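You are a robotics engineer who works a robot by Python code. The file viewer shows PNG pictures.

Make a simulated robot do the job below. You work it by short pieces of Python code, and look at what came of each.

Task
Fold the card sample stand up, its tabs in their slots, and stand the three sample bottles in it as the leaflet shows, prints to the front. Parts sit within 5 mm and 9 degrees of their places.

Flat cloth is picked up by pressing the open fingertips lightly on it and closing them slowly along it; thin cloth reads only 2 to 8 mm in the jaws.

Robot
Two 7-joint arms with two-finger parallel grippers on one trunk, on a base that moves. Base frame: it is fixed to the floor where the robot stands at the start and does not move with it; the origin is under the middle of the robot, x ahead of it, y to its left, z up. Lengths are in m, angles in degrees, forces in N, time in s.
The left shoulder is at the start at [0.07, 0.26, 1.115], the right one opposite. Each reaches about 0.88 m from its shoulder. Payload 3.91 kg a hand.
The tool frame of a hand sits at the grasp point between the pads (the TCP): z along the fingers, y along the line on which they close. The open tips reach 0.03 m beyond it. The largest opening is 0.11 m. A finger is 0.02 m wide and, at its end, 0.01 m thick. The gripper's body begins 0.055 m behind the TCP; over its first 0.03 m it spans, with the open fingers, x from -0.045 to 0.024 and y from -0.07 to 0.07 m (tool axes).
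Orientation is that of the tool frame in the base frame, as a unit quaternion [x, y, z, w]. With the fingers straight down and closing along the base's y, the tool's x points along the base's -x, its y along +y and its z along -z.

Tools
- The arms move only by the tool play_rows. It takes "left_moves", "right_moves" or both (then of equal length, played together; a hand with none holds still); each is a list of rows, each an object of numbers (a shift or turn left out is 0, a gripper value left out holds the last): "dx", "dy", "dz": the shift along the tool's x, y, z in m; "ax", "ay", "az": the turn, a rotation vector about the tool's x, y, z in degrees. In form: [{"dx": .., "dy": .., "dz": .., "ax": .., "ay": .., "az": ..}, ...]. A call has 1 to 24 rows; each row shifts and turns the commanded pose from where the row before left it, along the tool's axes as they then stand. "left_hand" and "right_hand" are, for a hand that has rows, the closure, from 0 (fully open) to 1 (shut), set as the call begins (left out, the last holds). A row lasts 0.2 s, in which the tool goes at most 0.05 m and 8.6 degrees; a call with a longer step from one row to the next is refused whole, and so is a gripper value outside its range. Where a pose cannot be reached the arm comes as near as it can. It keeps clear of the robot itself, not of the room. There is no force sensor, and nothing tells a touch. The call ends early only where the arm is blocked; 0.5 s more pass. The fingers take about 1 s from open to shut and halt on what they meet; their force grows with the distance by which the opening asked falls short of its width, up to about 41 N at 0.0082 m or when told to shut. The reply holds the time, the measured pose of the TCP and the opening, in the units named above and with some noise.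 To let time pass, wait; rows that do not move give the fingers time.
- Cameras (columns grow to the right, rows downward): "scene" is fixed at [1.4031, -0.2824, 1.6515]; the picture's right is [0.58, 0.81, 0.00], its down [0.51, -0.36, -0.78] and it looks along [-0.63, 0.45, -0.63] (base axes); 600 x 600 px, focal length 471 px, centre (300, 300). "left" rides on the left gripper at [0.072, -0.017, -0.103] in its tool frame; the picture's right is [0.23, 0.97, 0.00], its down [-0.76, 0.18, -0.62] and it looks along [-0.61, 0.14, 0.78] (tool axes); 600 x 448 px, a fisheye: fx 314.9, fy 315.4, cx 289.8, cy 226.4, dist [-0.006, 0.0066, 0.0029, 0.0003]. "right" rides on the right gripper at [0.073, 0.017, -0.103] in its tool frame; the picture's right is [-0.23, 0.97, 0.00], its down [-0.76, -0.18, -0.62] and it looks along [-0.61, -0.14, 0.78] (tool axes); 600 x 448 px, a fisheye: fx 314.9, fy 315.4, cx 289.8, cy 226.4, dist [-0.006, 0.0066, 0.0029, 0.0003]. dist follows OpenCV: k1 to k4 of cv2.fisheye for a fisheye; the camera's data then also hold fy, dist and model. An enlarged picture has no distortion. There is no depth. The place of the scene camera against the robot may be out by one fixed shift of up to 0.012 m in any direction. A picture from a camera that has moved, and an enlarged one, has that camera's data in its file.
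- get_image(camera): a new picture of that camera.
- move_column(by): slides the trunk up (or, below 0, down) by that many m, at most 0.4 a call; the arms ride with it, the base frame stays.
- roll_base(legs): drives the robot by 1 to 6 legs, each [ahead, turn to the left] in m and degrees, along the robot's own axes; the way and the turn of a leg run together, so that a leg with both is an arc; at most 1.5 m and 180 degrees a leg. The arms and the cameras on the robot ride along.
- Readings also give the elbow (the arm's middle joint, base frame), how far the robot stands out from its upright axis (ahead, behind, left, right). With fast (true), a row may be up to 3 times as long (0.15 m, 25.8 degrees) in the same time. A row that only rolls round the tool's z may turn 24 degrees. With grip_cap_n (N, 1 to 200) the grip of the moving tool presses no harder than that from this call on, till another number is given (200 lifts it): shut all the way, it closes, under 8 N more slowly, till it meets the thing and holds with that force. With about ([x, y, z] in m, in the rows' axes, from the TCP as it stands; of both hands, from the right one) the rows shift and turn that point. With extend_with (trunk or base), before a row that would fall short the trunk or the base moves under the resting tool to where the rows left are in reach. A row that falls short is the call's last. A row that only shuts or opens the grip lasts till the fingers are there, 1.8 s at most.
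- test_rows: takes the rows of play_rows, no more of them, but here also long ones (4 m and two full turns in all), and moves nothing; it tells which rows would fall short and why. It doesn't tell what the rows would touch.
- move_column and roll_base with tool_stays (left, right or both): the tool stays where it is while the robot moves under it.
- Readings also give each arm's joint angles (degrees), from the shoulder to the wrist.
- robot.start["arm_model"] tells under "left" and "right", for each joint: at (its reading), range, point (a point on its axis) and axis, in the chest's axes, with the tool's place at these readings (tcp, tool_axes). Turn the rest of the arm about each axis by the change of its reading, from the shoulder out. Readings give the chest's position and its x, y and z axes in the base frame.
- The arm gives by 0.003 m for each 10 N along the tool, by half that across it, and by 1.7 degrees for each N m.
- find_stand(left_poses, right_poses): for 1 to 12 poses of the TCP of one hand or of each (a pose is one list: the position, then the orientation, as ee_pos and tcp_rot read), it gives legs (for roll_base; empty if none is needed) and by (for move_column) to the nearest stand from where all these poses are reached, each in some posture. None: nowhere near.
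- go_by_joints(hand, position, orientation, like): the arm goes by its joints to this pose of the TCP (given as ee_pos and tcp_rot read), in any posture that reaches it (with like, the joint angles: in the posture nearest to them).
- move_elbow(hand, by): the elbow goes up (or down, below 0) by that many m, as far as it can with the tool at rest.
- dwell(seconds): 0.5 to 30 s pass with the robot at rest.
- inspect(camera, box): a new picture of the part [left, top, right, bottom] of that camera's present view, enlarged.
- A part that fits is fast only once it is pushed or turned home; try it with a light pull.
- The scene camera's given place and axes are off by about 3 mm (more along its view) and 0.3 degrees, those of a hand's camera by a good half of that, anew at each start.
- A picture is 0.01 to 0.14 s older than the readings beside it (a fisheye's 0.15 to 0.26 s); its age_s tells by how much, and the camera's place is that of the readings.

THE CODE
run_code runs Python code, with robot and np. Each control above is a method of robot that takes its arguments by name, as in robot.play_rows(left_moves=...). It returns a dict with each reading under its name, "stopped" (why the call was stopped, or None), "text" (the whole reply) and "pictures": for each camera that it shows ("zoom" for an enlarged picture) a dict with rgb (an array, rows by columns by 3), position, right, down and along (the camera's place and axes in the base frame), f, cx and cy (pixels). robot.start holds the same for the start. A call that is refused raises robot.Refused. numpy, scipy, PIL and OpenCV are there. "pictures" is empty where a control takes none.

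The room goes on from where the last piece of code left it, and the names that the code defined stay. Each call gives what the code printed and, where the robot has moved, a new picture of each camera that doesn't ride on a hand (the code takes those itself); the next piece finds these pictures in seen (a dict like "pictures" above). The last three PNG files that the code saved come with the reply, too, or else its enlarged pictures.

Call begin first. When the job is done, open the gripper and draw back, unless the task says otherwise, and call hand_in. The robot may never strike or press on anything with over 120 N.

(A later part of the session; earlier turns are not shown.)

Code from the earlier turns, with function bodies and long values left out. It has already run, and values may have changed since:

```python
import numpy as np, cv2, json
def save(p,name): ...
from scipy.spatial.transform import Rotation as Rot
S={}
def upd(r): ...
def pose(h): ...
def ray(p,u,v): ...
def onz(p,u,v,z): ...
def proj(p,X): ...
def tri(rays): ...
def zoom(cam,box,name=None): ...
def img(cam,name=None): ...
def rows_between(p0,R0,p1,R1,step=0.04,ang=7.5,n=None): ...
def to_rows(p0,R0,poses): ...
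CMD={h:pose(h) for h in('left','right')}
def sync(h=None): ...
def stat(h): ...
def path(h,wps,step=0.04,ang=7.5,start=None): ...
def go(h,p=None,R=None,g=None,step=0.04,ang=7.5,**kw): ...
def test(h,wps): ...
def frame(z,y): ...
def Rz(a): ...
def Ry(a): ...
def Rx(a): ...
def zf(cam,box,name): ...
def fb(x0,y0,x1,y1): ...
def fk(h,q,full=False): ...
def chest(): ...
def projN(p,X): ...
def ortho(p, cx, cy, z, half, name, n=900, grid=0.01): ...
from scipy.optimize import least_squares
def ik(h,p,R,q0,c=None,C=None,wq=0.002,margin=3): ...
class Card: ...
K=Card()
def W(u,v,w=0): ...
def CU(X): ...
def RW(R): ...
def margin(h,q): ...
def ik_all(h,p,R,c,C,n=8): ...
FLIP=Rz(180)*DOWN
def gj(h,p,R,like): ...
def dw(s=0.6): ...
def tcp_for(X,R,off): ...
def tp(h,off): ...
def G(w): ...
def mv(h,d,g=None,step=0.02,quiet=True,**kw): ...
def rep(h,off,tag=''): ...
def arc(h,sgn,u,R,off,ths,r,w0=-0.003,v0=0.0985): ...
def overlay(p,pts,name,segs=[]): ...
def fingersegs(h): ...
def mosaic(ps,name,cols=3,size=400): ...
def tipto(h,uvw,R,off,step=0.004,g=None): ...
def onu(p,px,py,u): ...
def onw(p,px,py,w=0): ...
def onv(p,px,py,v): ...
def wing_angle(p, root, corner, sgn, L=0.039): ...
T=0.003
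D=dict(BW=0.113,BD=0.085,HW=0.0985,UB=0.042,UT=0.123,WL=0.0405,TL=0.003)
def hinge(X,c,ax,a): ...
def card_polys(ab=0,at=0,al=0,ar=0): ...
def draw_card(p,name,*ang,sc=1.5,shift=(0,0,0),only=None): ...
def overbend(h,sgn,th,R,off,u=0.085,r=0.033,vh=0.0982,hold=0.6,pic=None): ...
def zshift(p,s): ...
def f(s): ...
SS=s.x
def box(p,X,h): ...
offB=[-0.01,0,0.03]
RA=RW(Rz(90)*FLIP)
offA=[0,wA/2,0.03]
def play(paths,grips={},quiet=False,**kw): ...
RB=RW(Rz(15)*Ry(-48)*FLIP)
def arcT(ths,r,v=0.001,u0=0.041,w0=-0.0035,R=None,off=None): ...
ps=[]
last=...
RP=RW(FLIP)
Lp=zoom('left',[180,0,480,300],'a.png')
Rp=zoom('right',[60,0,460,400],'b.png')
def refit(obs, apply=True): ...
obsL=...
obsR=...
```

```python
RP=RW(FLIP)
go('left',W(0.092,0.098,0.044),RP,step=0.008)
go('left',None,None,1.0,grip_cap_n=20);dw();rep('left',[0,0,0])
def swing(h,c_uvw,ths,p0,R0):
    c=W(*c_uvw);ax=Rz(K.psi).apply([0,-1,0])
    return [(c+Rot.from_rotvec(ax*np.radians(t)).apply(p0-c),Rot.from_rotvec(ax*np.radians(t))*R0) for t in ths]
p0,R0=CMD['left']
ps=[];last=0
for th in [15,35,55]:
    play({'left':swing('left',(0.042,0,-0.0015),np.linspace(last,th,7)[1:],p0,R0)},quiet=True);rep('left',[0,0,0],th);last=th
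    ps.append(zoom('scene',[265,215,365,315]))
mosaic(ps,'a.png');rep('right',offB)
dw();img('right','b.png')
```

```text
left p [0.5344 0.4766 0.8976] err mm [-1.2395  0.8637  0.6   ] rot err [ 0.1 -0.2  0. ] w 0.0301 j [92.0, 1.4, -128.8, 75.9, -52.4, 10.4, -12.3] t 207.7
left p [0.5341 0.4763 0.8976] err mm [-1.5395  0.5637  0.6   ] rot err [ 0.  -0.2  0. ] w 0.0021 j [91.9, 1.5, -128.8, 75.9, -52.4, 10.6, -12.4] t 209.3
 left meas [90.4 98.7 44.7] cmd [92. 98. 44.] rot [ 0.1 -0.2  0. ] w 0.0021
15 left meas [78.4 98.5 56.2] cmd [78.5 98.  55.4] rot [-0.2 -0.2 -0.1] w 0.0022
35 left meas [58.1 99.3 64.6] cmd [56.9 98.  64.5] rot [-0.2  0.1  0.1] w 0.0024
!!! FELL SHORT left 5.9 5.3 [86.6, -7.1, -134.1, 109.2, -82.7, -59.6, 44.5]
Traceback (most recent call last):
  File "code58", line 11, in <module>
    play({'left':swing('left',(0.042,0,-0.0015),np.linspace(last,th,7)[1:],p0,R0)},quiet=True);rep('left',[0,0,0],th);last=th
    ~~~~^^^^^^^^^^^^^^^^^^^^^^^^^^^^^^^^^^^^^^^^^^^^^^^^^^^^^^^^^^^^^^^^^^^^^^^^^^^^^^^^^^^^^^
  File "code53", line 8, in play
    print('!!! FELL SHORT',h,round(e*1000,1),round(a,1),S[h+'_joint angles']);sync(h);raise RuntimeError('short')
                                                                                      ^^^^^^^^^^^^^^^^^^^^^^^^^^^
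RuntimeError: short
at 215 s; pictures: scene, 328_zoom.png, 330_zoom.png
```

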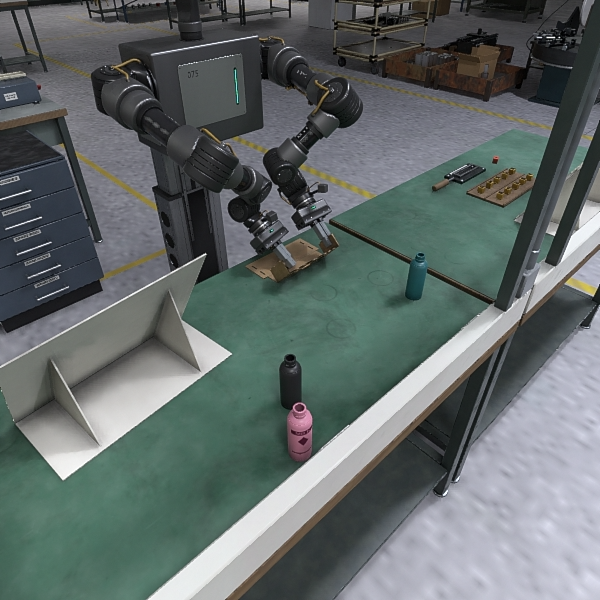

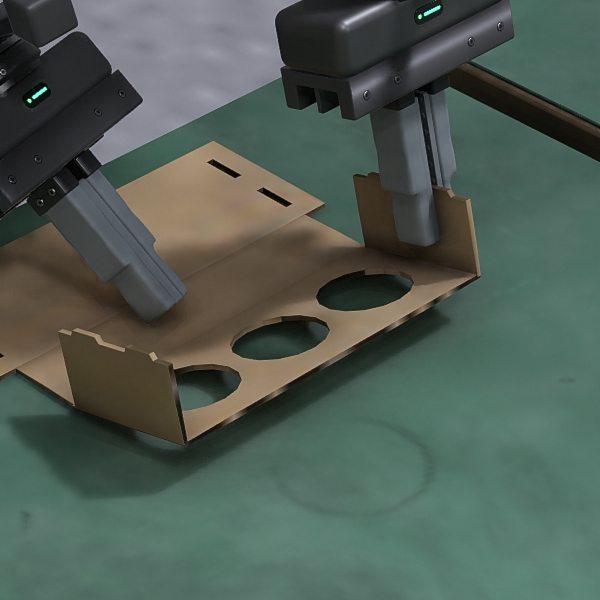

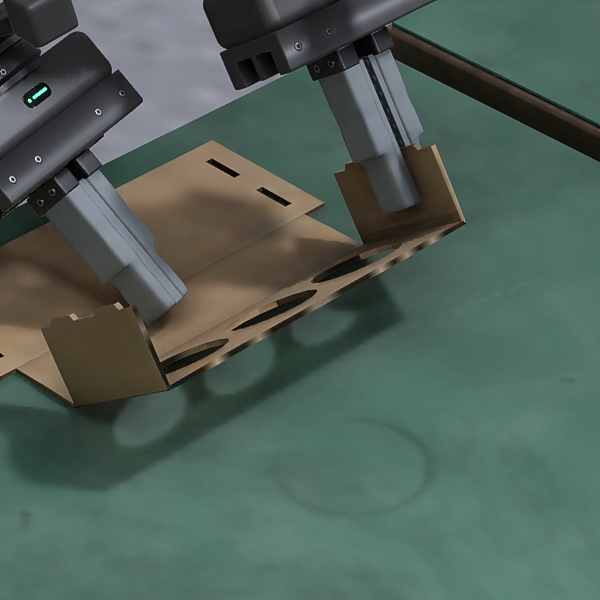

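```python
go('left',None,None,G(0.03));dw(0.8)
go('left',CMD['left'][0]+[0,0,0.02],RW(Ry(-35)*FLIP),step=0.01)
go('left',W(0.07,0.098,0.14),RW(FLIP),step=0.015);dw()
Zs=zshift(zoom('scene',[245,215,365,335],'a.png'),SS)
Rp=zoom('right',[60,0,460,400],'b.png')
Lp=img('left','c.png')
```

```text
left p [0.4828 0.4677 0.92  ] err mm [-0.4 -1.1 -0.1] rot err [-0.1 -0.1 -0.1] w 0.0306 j [86.6, -7.2, -134.1, 109.3, -82.9, -59.6, 44.8] t 215.6
left p [0.4842 0.4678 0.9402] err mm [ 1.  -1.   0.1] rot err [-0.  -0.3 -0.5] w 0.0306 j [93.6, 1.1, -127.4, 111.4, -65.7, -43.0, 21.3] t 217.5
left p [0.5152 0.4715 0.9945] err mm [ 1.3521 -1.2154  1.5   ] rot err [ 0.  -0.5 -0.1] w 0.0306 j [100.5, 6.3, -118.5, 88.7, -62.9, 10.7, -7.7] t 219.0
at 220 s; pictures: scene, a.png, b.png, c.png
```

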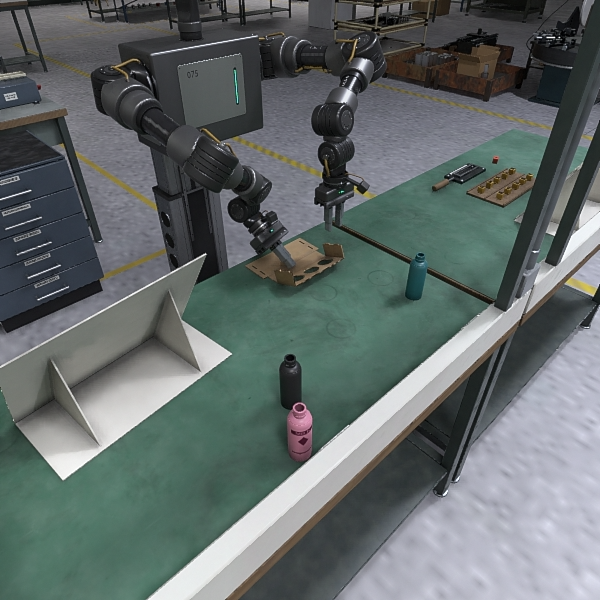

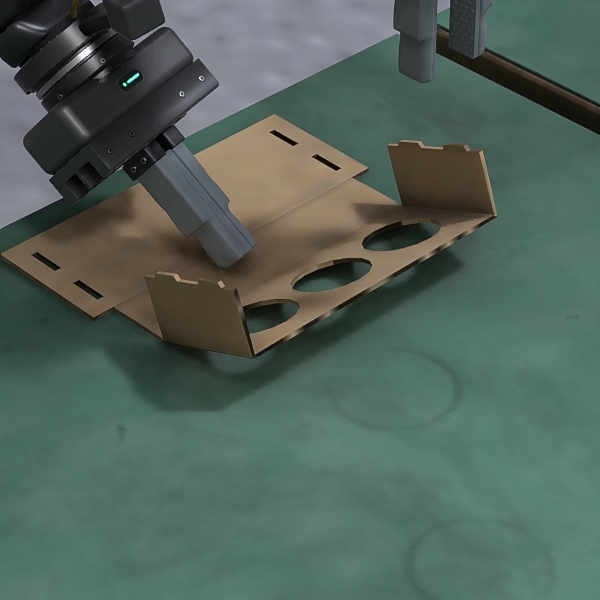

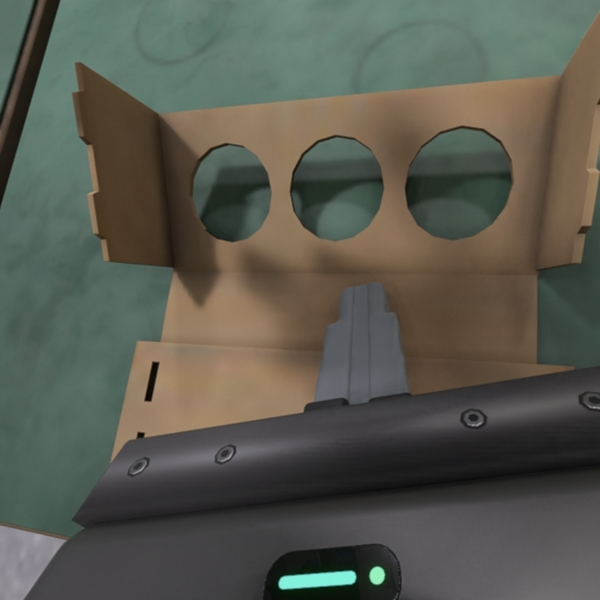

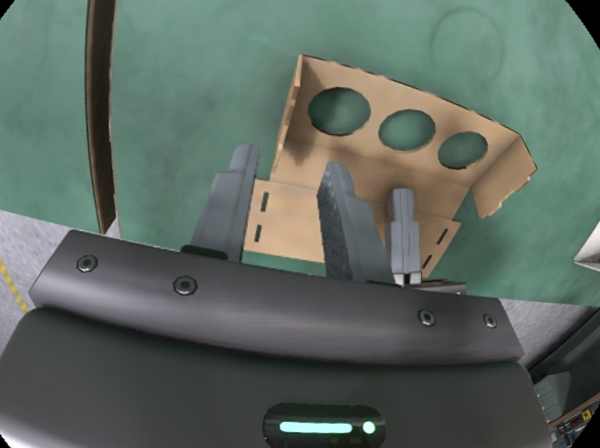

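```python
D['HW']=0.0978;D['WL']=0.0405
def cpt(part,u,v,face,ang):
    # flat coordinates -> folded; face 0 inner (top when flat), 1 outer
    ab,at,al,ar=ang;X=np.array([u,v,-T*face])
    if part=='l': X=hinge(X,np.array([0,D['HW'],-T/2]),[1,0,0],al)
    if part=='r': X=hinge(X,np.array([0,-D['HW'],-T/2]),[-1,0,0],ar)
    if part in 'lrt': X=hinge(X,np.array([D['UB'],0,-T/2]),[0,-1,0],at)
    if part in 'lrtk': X=hinge(X,np.array([0,0,-T/2]),[0,-1,0],ab)
    return X
EW=D['HW']+D['WL']
def fitcard(obs,x0,free=(0,1,2,3,4,5,6),apply=False):
    x0=np.array([0,0,0]+list(x0),float)
    def full(y):
        x=x0.copy();x[list(free)]=y;return x
    def f(y):
        x=full(y);out=[]
        for p,px,m in obs:
            X=Rz(x[2]).apply(cpt(*m,x[3:]))+[x[0]/1000,x[1]/1000,0]
            out.append(proj(p,W(*X))-np.array(px))
        return np.concatenate(out)
    s=least_squares(f,x0[list(free)]);x=full(s.x)
    print('du dv dpsi back top left right',x.round(1),'res',s.fun.round(1).reshape(-1,2).tolist())
    if apply: K.O=W(x[0]/1000,x[1]/1000);K.psi+=x[2]
    return x
obs=[(Rp,(137,341),('b',0,.113,0)),(Rp,(162,342),('b',0,.0978,0)),(Rp,(537,365),('b',0,-.0978,0)),(Rp,(160,113),('t',.123,.0963,0)),(Rp,(560,76),('t',.123,-.0963,0)),
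(Rp,(80,63),('l',.123,EW,0)),(Rp,(109,261),('l',.044,EW,0)),(Rp,(571,264),('r',.044,-EW,0)),(Rp,(173,268),('t',.044,.0963,0)),(Rp,(538,269),('t',.044,-.0963,0))]
x=fitcard(obs,[0,23,90,90])
draw_card(Rp,'a.png',*x[3:],shift=(x[0]/1000,x[1]/1000,0))
```

```text
du dv dpsi back top left right [-0.5 -0.4  0.5  0.4 19.8 88.9 91.5] res [[0.3, 0.1], [-1.6, 0.4], [1.3, -1.1], [0.2, 0.8], [0.3, -0.9], [0.7, -2.3], [-1.1, 1.1], [-0.0, -0.6], [1.9, 0.8], [-2.3, 2.4]]
at 220 s; pictures: a.png
```

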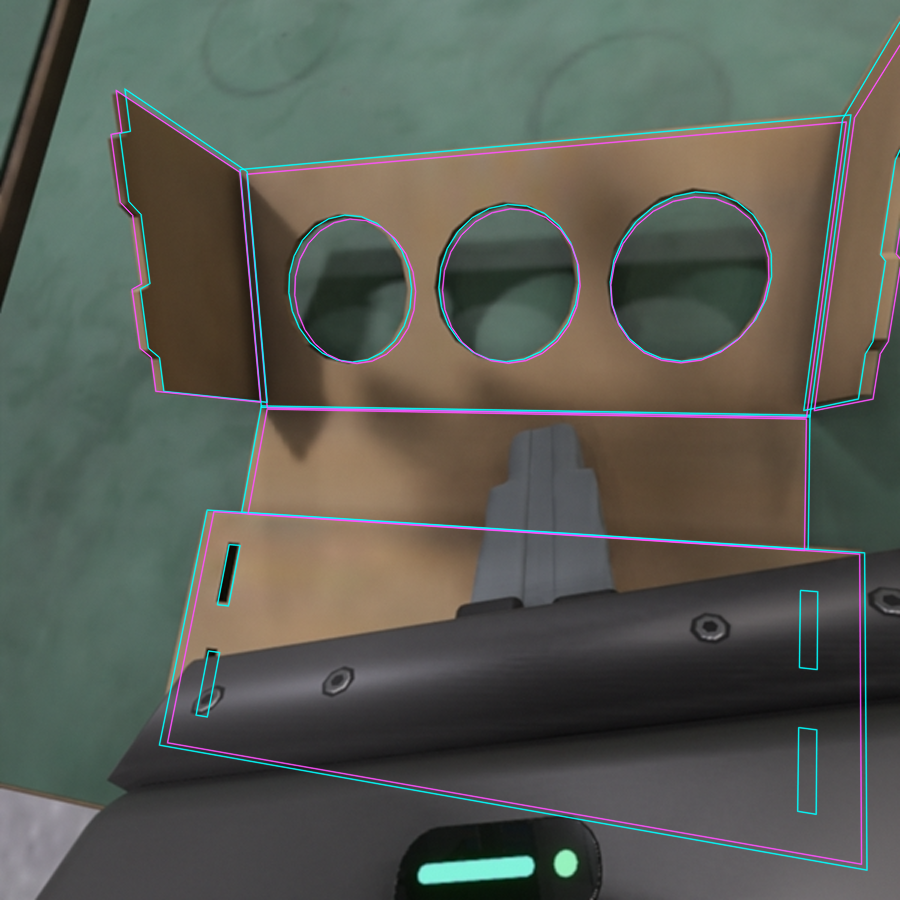

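```python
K.O=W(-0.0005,-0.0004);K.psi+=0.3
sync('left')
RA=RW(Rz(90)*FLIP);wA=0.034;offA=[0,wA/2,0.03]
go('left',tcp_for(W(0.124,0,0.075),RA,offA),RA,G(wA),step=0.02)
tipto('left',(0.124,0,0.004),RA,offA,0.008);rep('left',offA)
def topush(ths,v=0.0):
    out=[]
    for t in ths:
        c,s=np.cos(np.radians(t)),np.sin(np.radians(t))
        Eu=0.042+0.081*c+0.0015*s;Ew=-0.0015+0.081*s-0.0015*c
        out.append((tcp_for(W(Eu-0.001,v,Ew-np.interp(t,[20,35,50,90],[0.021,0.018,0.015,0.0125])),RA,offA),RA))
    return out
ps=[];last=18
for th in [35,55,75]:
    play({'left':topush(np.linspace(last,th,8)[1:])},quiet=True);rep('left',offA,th);last=th
    ps.append(zoom('scene',[265,205,365,305]))
mosaic(ps,'a.png');rep('right',offB)
dw();Rp=img('right','b.png')
```

```text
left p [0.5627 0.3806 0.9576] err mm [-0.7354 -0.2142 -0.4   ] rot err [-0.   0.2 -0.1] w 0.0341 j [88.5, -9.9, -109.5, 55.4, -73.2, 9.7, 67.3] t 222.6
 left meas [123.2   0.1   1.8] cmd [124.   0.   4.] rot [-0.2  0.1 -0.3] w 0.0341
35 left meas [107.2  -0.4  23.7] cmd [108.2   0.   25.7] rot [-0.2 -0.1 -0.2] w 0.0345
55 left meas [86.8 -0.2 46.5] cmd [88.7  0.  49.3] rot [-0.1  0.1 -0.2] w 0.0347
75 left meas [63.  -0.7 61.5] cmd [63.4  0.  62.9] rot [-0.2  0.2 -0.2] w 0.0347
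 right meas [ 18.1 -19.1   1.3] cmd [ 14.8 -18.9  -5.5] rot [ 0.2 -0.6  0. ] w 0.0
at 231 s; pictures: scene, a.png, b.png
```

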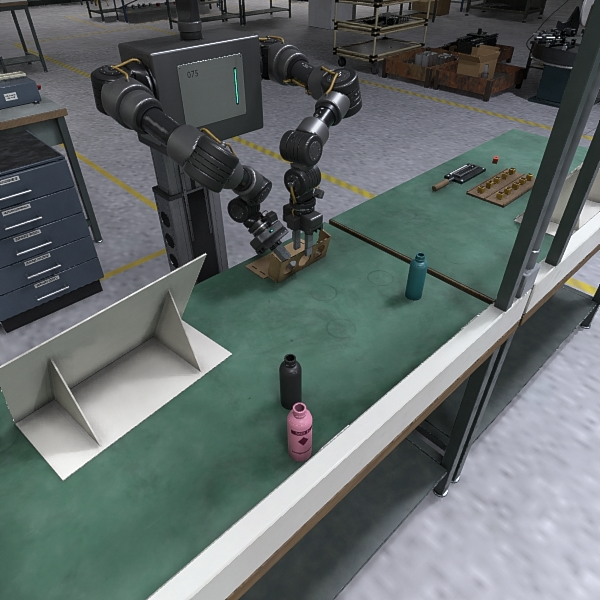

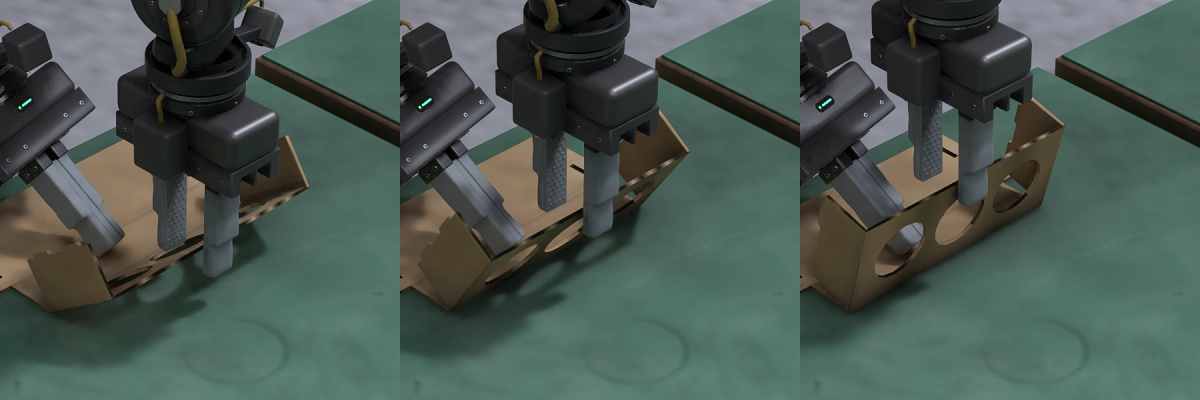

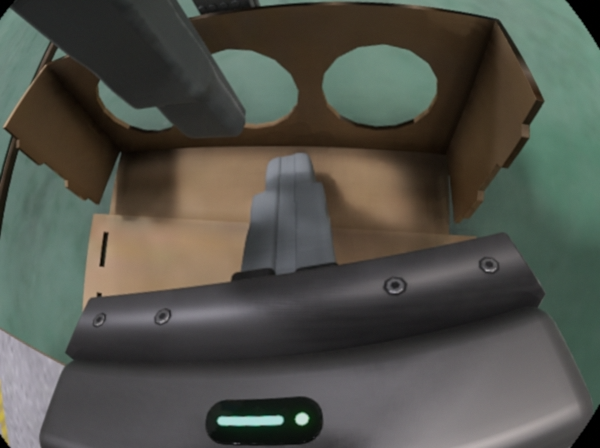

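```python
play({'left':topush([68,60,52,46])},quiet=True)
mv('left',[0.012,0,0.003]);mv('left',[0,0.029,0],step=0.01)
play({'left':topush([46,52,58,64,70,75,80,84,87,90],v=0.029)},quiet=True);dw();rep('left',offA);rep('right',offB)
Rp=img('right','b.png');zoom('scene',[245,185,365,305],'a.png');Lp=img('left','c.png')
```

```text
left meas [41.2 28.2 65.2] cmd [42.5 29.  67. ] rot [ 0.   0.  -0.2] w 0.0345
 right meas [ 18. -19.   1.] cmd [ 14.8 -18.9  -5.5] rot [ 0.2 -0.6  0. ] w 0.0
at 237 s; pictures: scene, b.png, a.png, c.png
```

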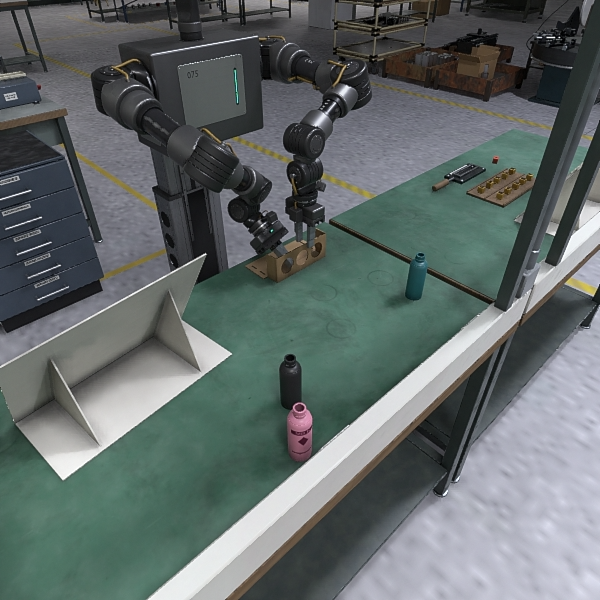

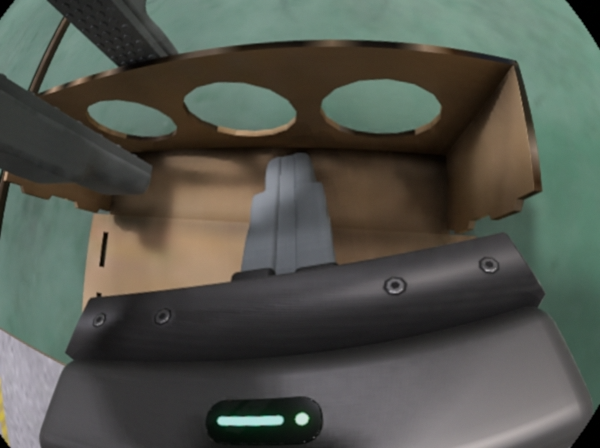

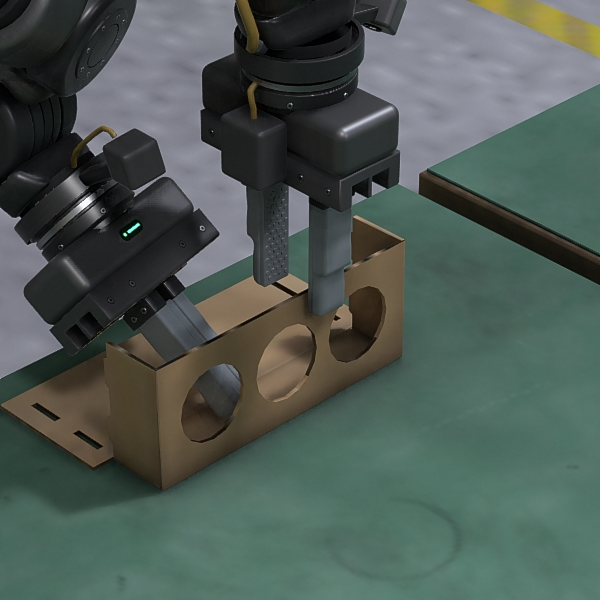

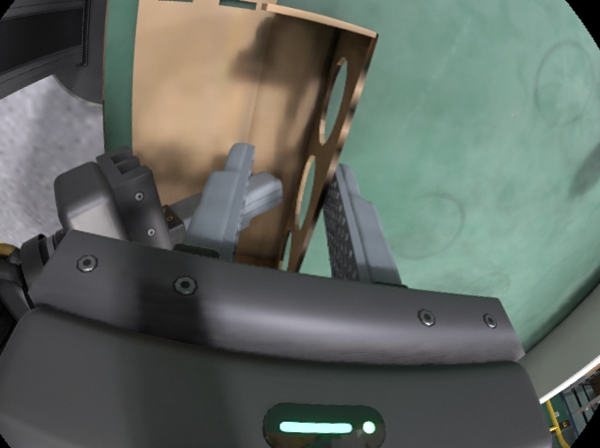

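```python
play({'left':topush([85,80,74,68,62,56,50],v=0.029)},quiet=True)
mv('left',[0.004,0,0.006])
mv('right',[-0.005,0,0.03],step=0.006)
sync('right')
r=upd(robot.move_elbow(hand='right',by=-0.12));print(r['stopped'],S['right_joint angles'],S['right_elbow'])
sync('right')
RB=RW(Rz(15)*Ry(-48)*FLIP)
print(test('right',[(tcp_for(W(-0.055,-0.028,0.025),RB,offB),RB),(tcp_for(W(-0.055,-0.028,0),RB,offB),RB),(tcp_for(W(-0.12,-0.08,0.04),RB,offB),RB)]))
dw();Rp=zoom('right',[60,0,460,400],'b.png')
```

```text
None [73.6, 3.5, -116.5, 112.9, -82.8, -73.0, 14.7] [0.4552, 0.1275, 1.1812]
right hand would fall short: row 1, 2, 3 (row 1: joint 2, 3, 5 at its end (1 is at the shoulder); short by 0.036 m and 1.0 degrees; another posture of the arm reaches the last pose; with extend_with the robot looks for a place from which the rows are in reach)
at 243 s; pictures: scene, b.png
```

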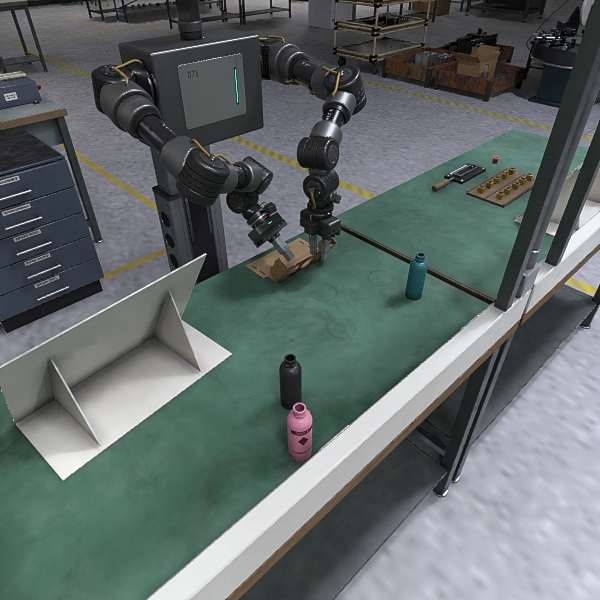

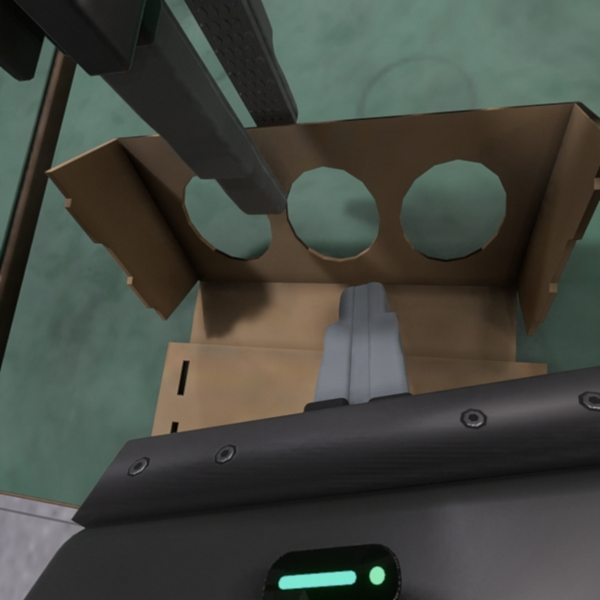

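```python
c0,C0=chest()
for back in [0.03,0.05,0.07]:
    c=c0-C0[:,0]*back
    q,e,a=ik('left',CMD['left'][0],RA,S['left_joint angles'],c,C0,wq=0.004);print(back,'A',q.round(),round(margin('left',q)),round(e*1000,1))
    for yaw in (15,25):
        R=RW(Rz(yaw)*Ry(-48)*FLIP)
        for uvw in [(-.055,-.028,0),(-.10,-.06,.04)]:
            q,e,a=ik('right',tcp_for(W(*uvw),R,offB),R,S['right_joint angles'],c,C0,wq=0.004);print('   B',yaw,uvw,q.round(),round(margin('right',q)),round(e*1000,1))
```

```text
0.03 A [  90.   -7. -118.   61.  -65.   13.   71.] 16 0.0
   B 15 (-0.055, -0.028, 0) [  60.   17. -109.  118.  -44.  -85.  -37.] 26 0.0
   B 15 (-0.1, -0.06, 0.04) [ 42.  28. -87. 132. -44. -94. -59.] 12 0.0
   B 25 (-0.055, -0.028, 0) [  58.   24. -124.  119.   42.  -72. -119.] 23 0.2
   B 25 (-0.1, -0.06, 0.04) [  63.   24. -109.  133.  -56.  -86.  -32.] 11 0.0
0.05 A [  89.   -9. -120.   52.  -65.   17.   66.] 14 0.0
   B 15 (-0.055, -0.028, 0) [  65.   17. -114.  116.  -37.  -81.  -39.] 28 0.0
   B 15 (-0.1, -0.06, 0.04) [ 45.  28. -87. 130. -43. -91. -60.] 14 0.0
   B 25 (-0.055, -0.028, 0) [  58.   26. -117.  117.   22.  -70. -105.] 27 0.2
   B 25 (-0.1, -0.06, 0.04) [  74.   16. -122.  131.  -59.  -82.  -14.] 13 0.1
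0.07 A [  88.  -13. -124.   43.  -64.   23.   62.] 10 0.0
   B 15 (-0.055, -0.028, 0) [  62.   21. -114.  114.   -5.  -78.  -72.] 30 0.0
   B 15 (-0.1, -0.06, 0.04) [ 48.  28. -88. 128. -42. -87. -59.] 16 0.0
   B 25 (-0.055, -0.028, 0) [  44.   29.  -95.  115.   11.  -67. -115.] 29 0.0
   B 25 (-0.1, -0.06, 0.04) [  89.   -4. -144.  128.  -60.  -78.   19.] 3 1.1
at 243 s; pictures: none, as the robot has not moved
```

```python
r=upd(robot.roll_base(legs=[[-0.05,0]],tool_stays='both'));print(r['stopped'],S['robot x, y, heading']);dw();stat('left');stat('right');sync()
R28=RW(Rz(28)*Ry(-48)*FLIP)
go('right',tcp_for(W(0.0,-0.028,0.03),R28,offB),R28,step=0.01)
r=upd(robot.move_elbow(hand='right',by=-0.12));print(r['stopped'],S['right_joint angles'],S['right_elbow']);stat('right')
print(test('right',[(tcp_for(W(-0.055,-0.028,0.025),RB,offB),RB),(tcp_for(W(-0.055,-0.028,0),RB,offB),RB),(tcp_for(W(-0.12,-0.08,0.04),RB,offB),RB)]))
```

```text
None [-0.0573, 0.313, 8.0]
left p [0.5349 0.4064 0.9328] err mm [ 1.119   0.5561 -0.7854] rot err [-0.1  0.1 -0.2] w 0.0344 j [88.8, -9.7, -119.8, 51.5, -65.3, 17.1, 65.4] t 245.2
right p [0.4588 0.3427 0.906 ] err mm [-0.7  0.2  0.2] rot err [ 0.1 -0.1 -0.1] w 0.0 j [82.9, 5.5, -126.4, 108.0, -47.9, -65.2, -10.7] t 245.2
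right p [0.4492 0.3269 0.9096] err mm [ 0.275  -1.739  -0.9054] rot err [-0.   0.   0.3] w 0.0 j [89.4, 11.4, -141.6, 114.6, -4.3, -59.7, -49.6] t 246.6
None [67.9, 27.2, -108.8, 115.0, -15.6, -61.4, -75.5] [0.3842, -0.0361, 1.1584]
right p [0.4487 0.3271 0.91  ] err mm [-0.225  -1.539  -0.5054] rot err [-0.2  0.1  0.2] w 0.0 j [67.9, 27.2, -108.8, 115.0, -15.6, -61.4, -75.5] t 248.1
every row is in reach
at 248 s; pictures: scene
```

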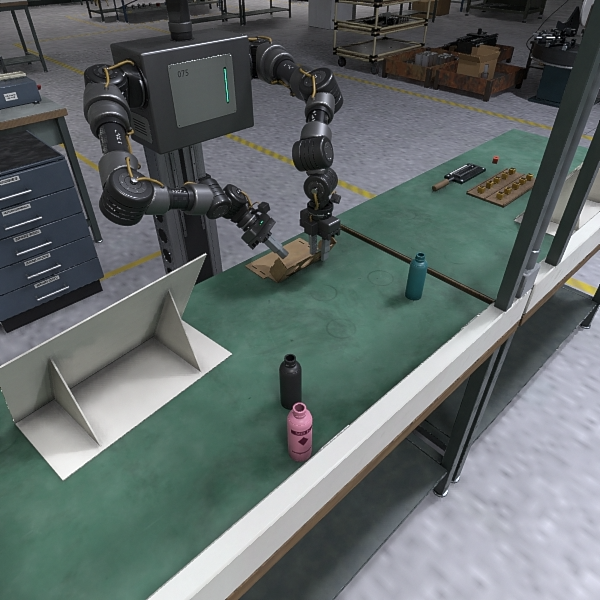

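```python
go('right',tcp_for(W(-0.055,-0.028,0.02),RB,offB),RB,step=0.01)
tipto('right',(-0.055,-0.028,0.004),RB,offB,0.005)
tipto('right',(-0.055,-0.028,-0.005),RB,offB,0.002);rep('right',offB)
dw();Rp=zoom('right',[90,0,450,300],'b.png')
```

```text
right p [0.3914 0.3229 0.9004] err mm [-1.3364 -0.9704 -0.1054] rot err [-0.2  0.   0.1] w 0.0 j [56.1, 23.7, -102.1, 120.5, -19.7, -84.2, -69.3] t 249.7
 right meas [-56.  -28.9  -0.1] cmd [-55. -28.  -5.] rot [ 0.  -0.5 -0.2] w 0.0
at 253 s; pictures: scene, b.png
```

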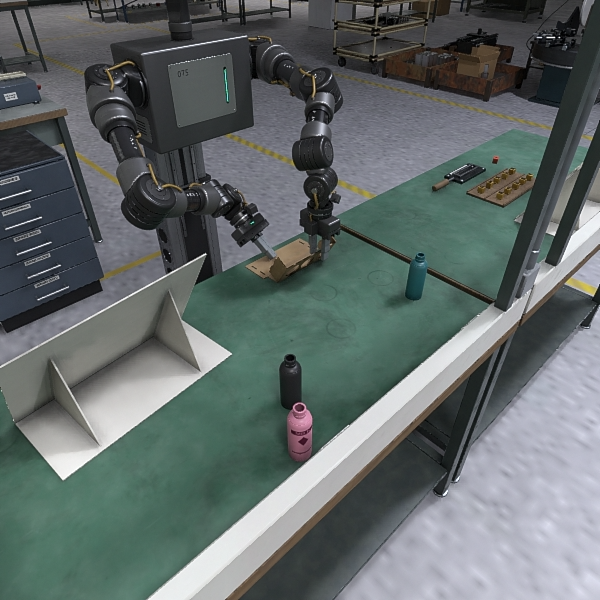

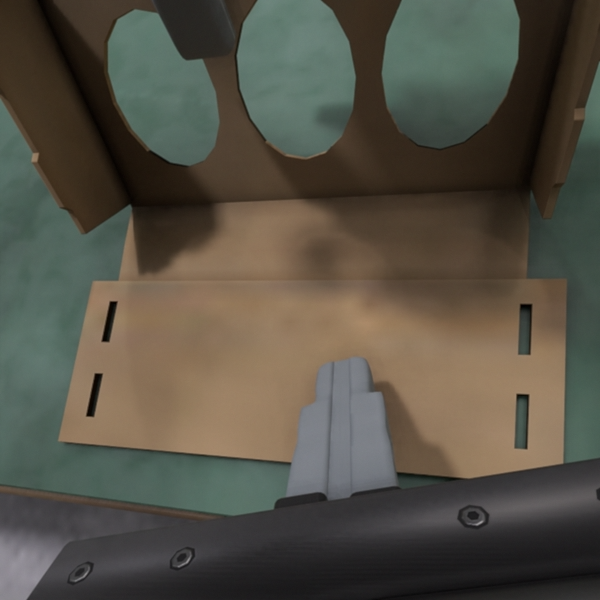

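```python
obs=[(Rp,(93,281),('b',0,.113,0)),(Rp,(59,441),('b',-.085,.113,0)),(Rp,(567,280),('b',0,-.113,0)),(Rp,(527,279),('b',0,-.0978,0)),(Rp,(119,281),('b',0,.0978,0)),(Rp,(132,205),('t',.044,.0963,0)),(Rp,(530,189),('t',.044,-.0963,0)),(Rp,(85,233),('l',.044,EW,0)),(Rp,(544,219),('r',.044,-EW,0))]
x=fitcard(obs,[0,56,90,90],free=(0,1,2,4,5,6),apply=True)
RA=RW(Rz(90)*FLIP)
def Pb(b,d=0.069,v=0.029,sh=(0,0)):
    c,s=np.cos(np.radians(b)),np.sin(np.radians(b))
    return (0.0435*c-d*s+sh[0],v,0.0435*s+d*c-0.0015+sh[1])
def Apath(pts): return [(tcp_for(W(*q),RA,offA),RA) for q in pts]
mv('left',[0.002,0,0])
play({'left':topush([52,58,64,70,76,82,88],v=0.029)},quiet=True);rep('left',offA)
ps=[zoom('scene',[240,195,350,305])];last=0
for b in [20,45]:
    play({'left':Apath([Pb(t) for t in np.linspace(last,b,8)[1:]])},quiet=True);rep('left',offA,b);last=b
    ps.append(zoom('scene',[240,195,350,305]))
mosaic(ps,'a.png');rep('right',offB)
dw();Rp=img('right','b.png');Zs=zoom('scene',[240,215,330,305],'c.png')
```

```text
du dv dpsi back top left right [ 0.   0.3 -0.1  0.  56.8 88.7 90.3] res [[-0.7, -0.5], [-2.2, 0.8], [1.3, -0.5], [1.2, 0.6], [-1.3, -0.6], [2.2, 0.7], [-1.4, -0.9], [-0.0, -0.1], [0.0, 0.1]]
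 left meas [43.5 29.3 66.6] cmd [45.3 29.  66.8] rot [ 0.1 -0.1 -0.1] w 0.0346
20 left meas [15.8 28.3 79. ] cmd [17.3 29.  78.2] rot [ 0.   0.  -0.1] w 0.0347
45 left meas [-18.8  29.   81.2] cmd [-18.  29.  78.] rot [-0.  -0.5  0.1] w 0.0348
 right meas [-55.5 -29.1  -0.6] cmd [-55.  -28.4  -5. ] rot [ 0.  -0.5 -0.2] w 0.0
at 260 s; pictures: scene, a.png, b.png, c.png
```

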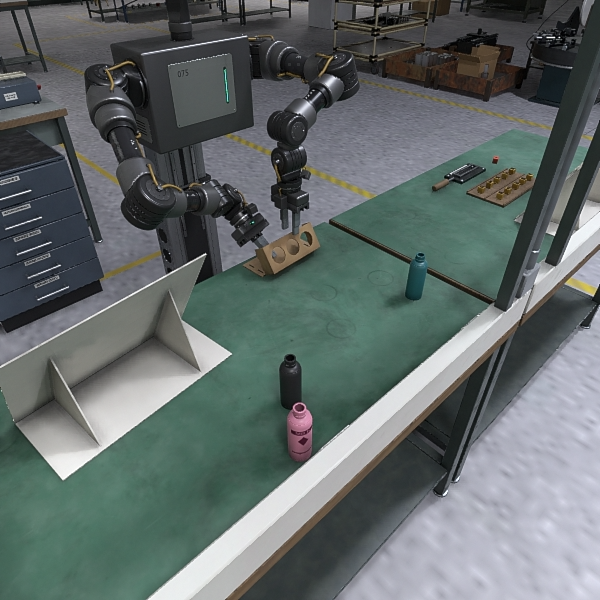

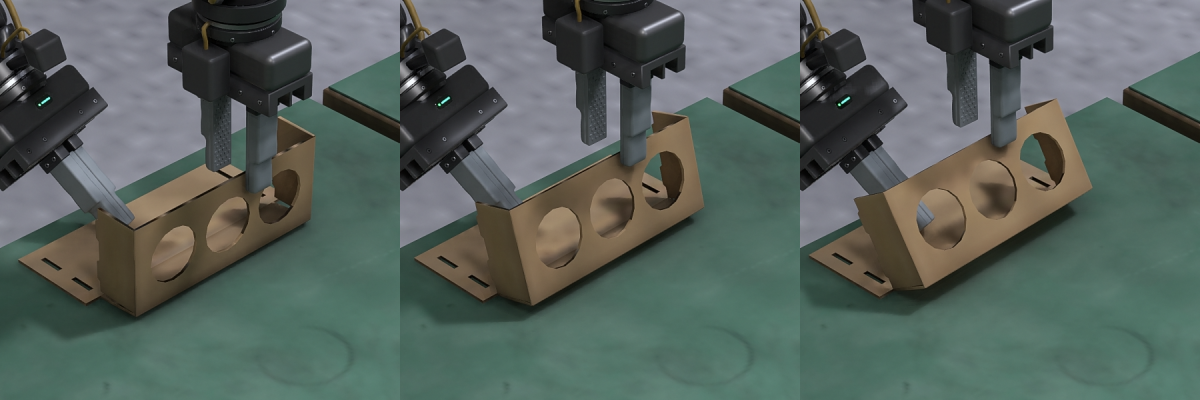

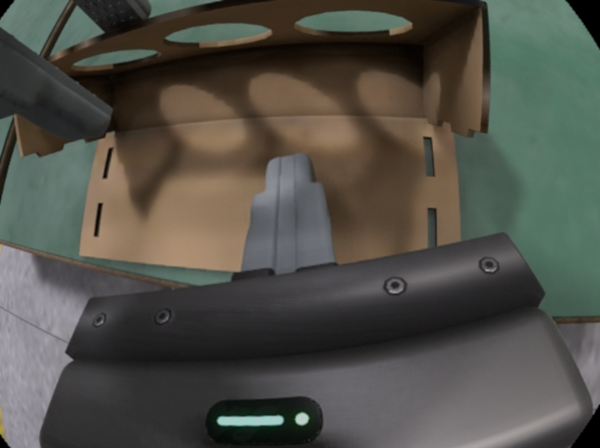

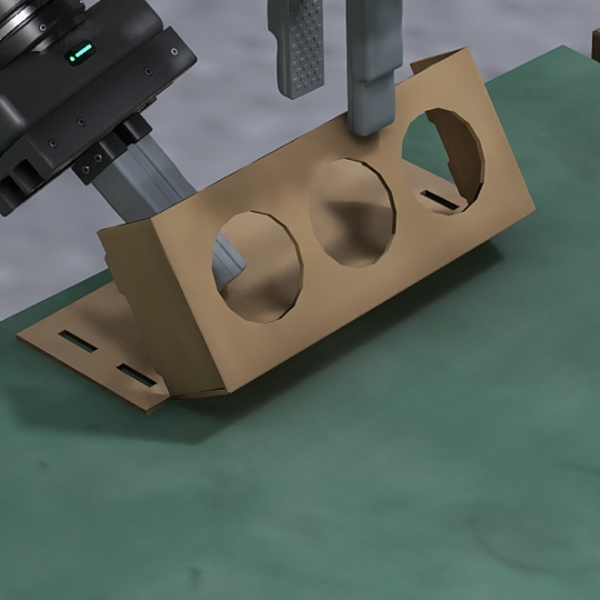

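```python
Zs2=zshift(Zs,SS)
obs=[(Zs2,(151,219),('t',.123,-.0985,1)),(Zs2,(229,392),('t',.042,-.0985,1)),(Zs2,(467,46),('t',.123,.0985,1)),(Zs2,(535,208),('t',.042,.0985,1)),(Zs2,(98,232),('r',.123,-EW,1)),(Zs2,(16,334),('b',-.085,-.113,0)),(Zs2,(146,410),('b',0,-.113,0)),(Zs2,(410,62),('l',.123,EW,1))]
x=fitcard(obs,[45,90,90,90])
zoom('scene',[255,260,285,290],'a.png');zoom('right',[390,0,530,200],'b.png');zoom('right',[0,60,150,210],'c.png')
```

```text
du dv dpsi back top left right [-16.2   0.7   3.3  30.5  91.7  89.8  91.4] res [[0.7, -1.4], [0.5, -0.5], [-0.8, 0.9], [-1.3, 1.6], [-0.4, -0.8], [0.2, 0.1], [0.7, 0.1], [0.4, 0.7]]
at 260 s; pictures: a.png, b.png, c.png
```

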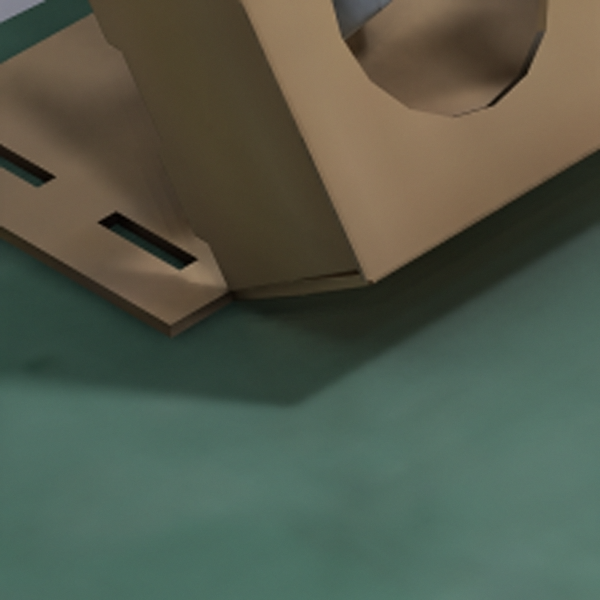

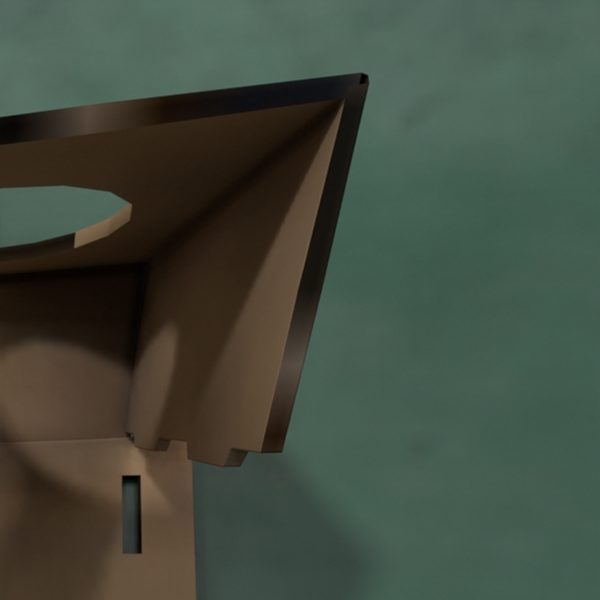

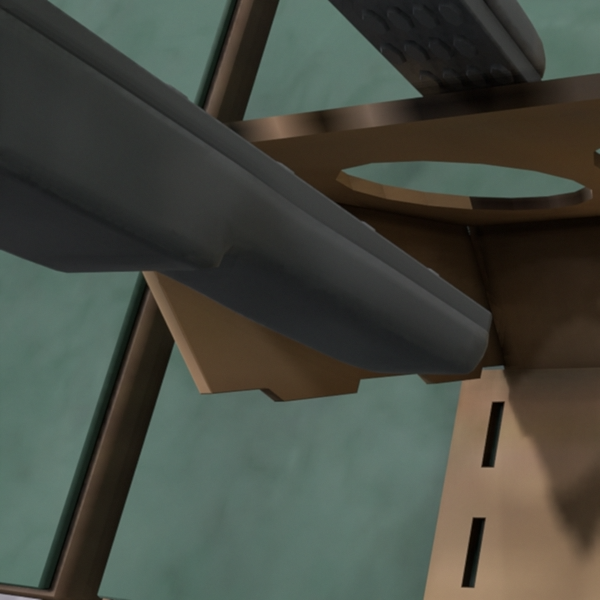

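```python
obs=[(Rp,(80,254),('b',-.085,.113,0)),(Rp,(98,135),('b',0,.113,0)),(Rp,(455,124),('b',0,-.113,0)),(Rp,(486,1),('t',.123,-.0985,1)),(Rp,(488,131),('r',.123,-EW,1)),(Rp,(23,154),('l',.123,EW,1)),(Rp,(424,45),('t',.044,-.0963,0)),
(Rp,(424,137),('b',-.0124,-.0958,0)),(Rp,(427,177),('b',-.0346,-.0958,0)),(Rp,(113,148),('b',-.0124,.0958,0)),(Rp,(99,237),('b',-.0732,.0958,0))]
x=fitcard(obs,[30,91,90,90],apply=True)
print('edge',onw(Rp,0,243,-.003)*1000,onw(Rp,200,283,-.003)*1000,onw(Rp,598,318,-.003)*1000)
rep('left',offA);rep('right',offB)
q=CU(tp('left',offA));b=np.radians(x[3]);print('tip in back frame',(q[0]*np.cos(b)+(q[2]+.0015)*np.sin(b))*1000,(-q[0]*np.sin(b)+(q[2]+.0015)*np.cos(b))*1000)
draw_card(zoom('right',[0,0,520,330]),'a.png',*x[3:])
```

```text
du dv dpsi back top left right [-14.6   2.    2.6  27.3  94.3  89.9  90.4] res [[-1.2, 0.3], [2.0, -1.5], [-2.0, -3.9], [-0.0, -0.8], [-0.0, 0.6], [0.0, 0.2], [-0.7, 1.3], [1.5, 1.3], [1.3, 1.5], [0.2, -0.5], [-1.3, 1.1]]
edge [-85.5902 238.5684  -3.    ] [-92.8312  19.7357  -3.    ] [-108.5132 -213.5851   -3.    ]
 left meas [-3.2 27.2 81.1] cmd [-2.2 27.2 78. ] rot [ 0.  -0.4  0.1] w 0.0347
 right meas [-42.2 -29.2  -0.6] cmd [-41.7 -28.5  -5. ] rot [ 0.  -0.5 -0.2] w 0.0
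tip in back frame 35.05941462366509 74.88276821040998
at 260 s; pictures: a.png
```

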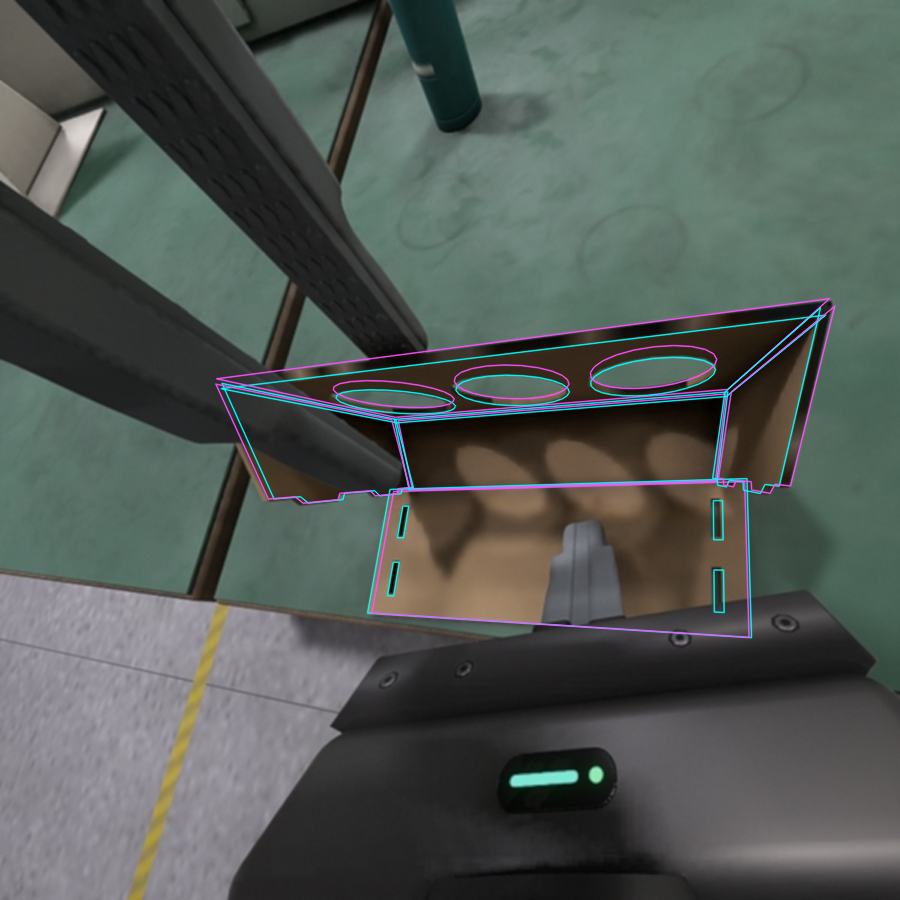

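```python
play({'left':Apath([(u,0.027,w) for u,w in [(0.003,0.079),(0.010,0.079),(0.018,0.078),(0.026,0.077),(0.034,0.075),(0.042,0.073),(0.05,0.071),(0.058,0.069),(0.066,0.067),(0.074,0.066),(0.082,0.066),(0.088,0.066)]])},quiet=True)
dw();rep('left',offA)
mv('left',[0,0,0.06],step=0.015)
dw();Rp=zoom('right',[40,0,500,300],'a.png');zoom('scene',[235,215,345,325],'b.png')
```

```text
left meas [85.1 27.2 67.5] cmd [88. 27. 66.] rot [-0.1  0.1 -0.1] w 0.0346
at 266 s; pictures: scene, a.png, b.png
```

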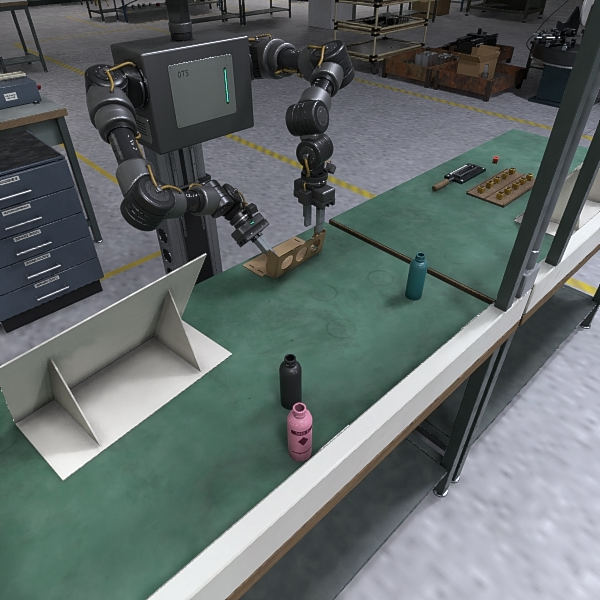

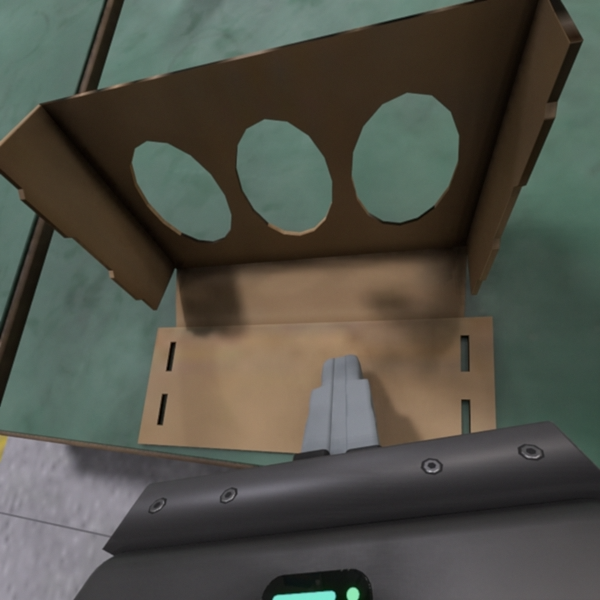

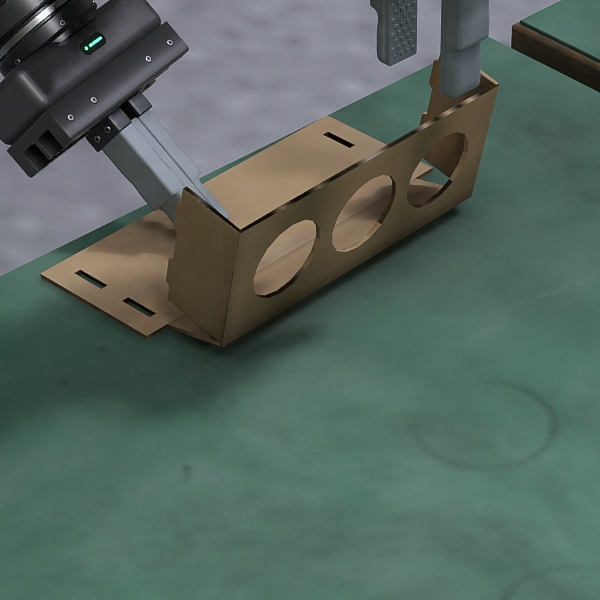

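```python
mv('right',[0,0,0.002]);rep('right',offB)
X=CMD['right'][0]+CMD['right'][1].apply(offB)+Rz(K.psi).apply([0.022,-0.002,0])
Rn=Rz(-3)*CMD['right'][1]
go('right',tcp_for(X,Rn,offB),Rn,step=0.002,quiet=True);rep('right',offB)
dw();Rp=zoom('right',[40,0,500,300],'a.png')
```

```text
right meas [-41.6 -29.2  -0.5] cmd [-41.7 -28.5  -3. ] rot [-0.2 -0.2 -0.1] w 0.0
 right meas [-20.  -31.4  -1. ] cmd [-19.7 -30.5  -3. ] rot [-0.2 -0.2  0. ] w 0.0
at 269 s; pictures: scene, a.png
```

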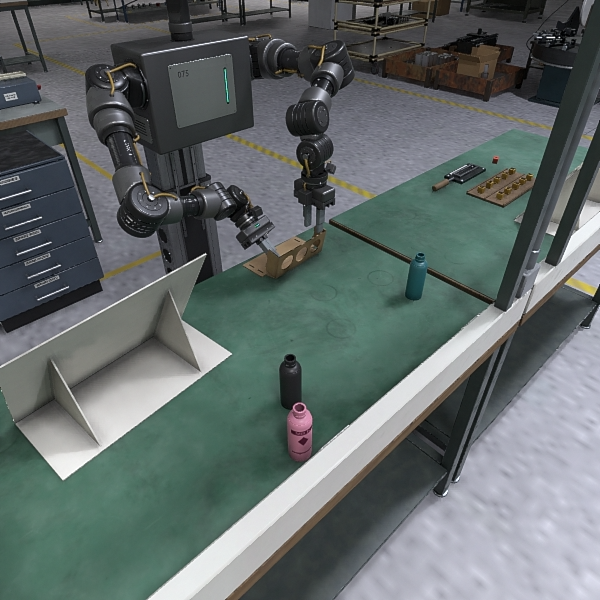

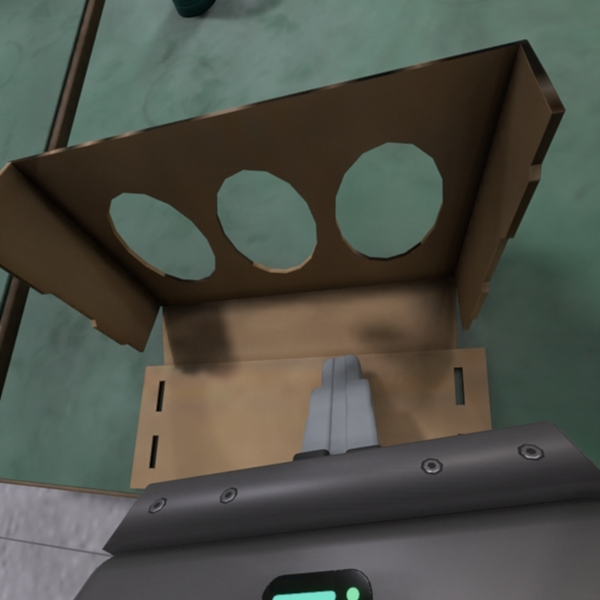

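```python
offU=[0.01,0,0.03]
mv('right',[0,0,0.02],step=0.006)
Rn=CMD['right'][1]
tipto('right',(0.03,0.027,0.029),Rn,offU,0.008);rep('right',offU)
tipto('right',(0.072,0.027,0.029),Rn,offU,0.003);rep('right',offU)
tipto('right',(-0.015,-0.025,0.04),Rn,offU,0.01)
dw();Rp=zoom('right',[40,0,500,300],'a.png')
```

```text
right meas [29.4 26.8 28.4] cmd [30. 27. 29.] rot [-0.2  0.   0. ] w 0.0
 right meas [71.1 26.  28.3] cmd [72. 27. 29.] rot [-0.2  0.   0. ] w 0.0
at 279 s; pictures: scene, a.png
```

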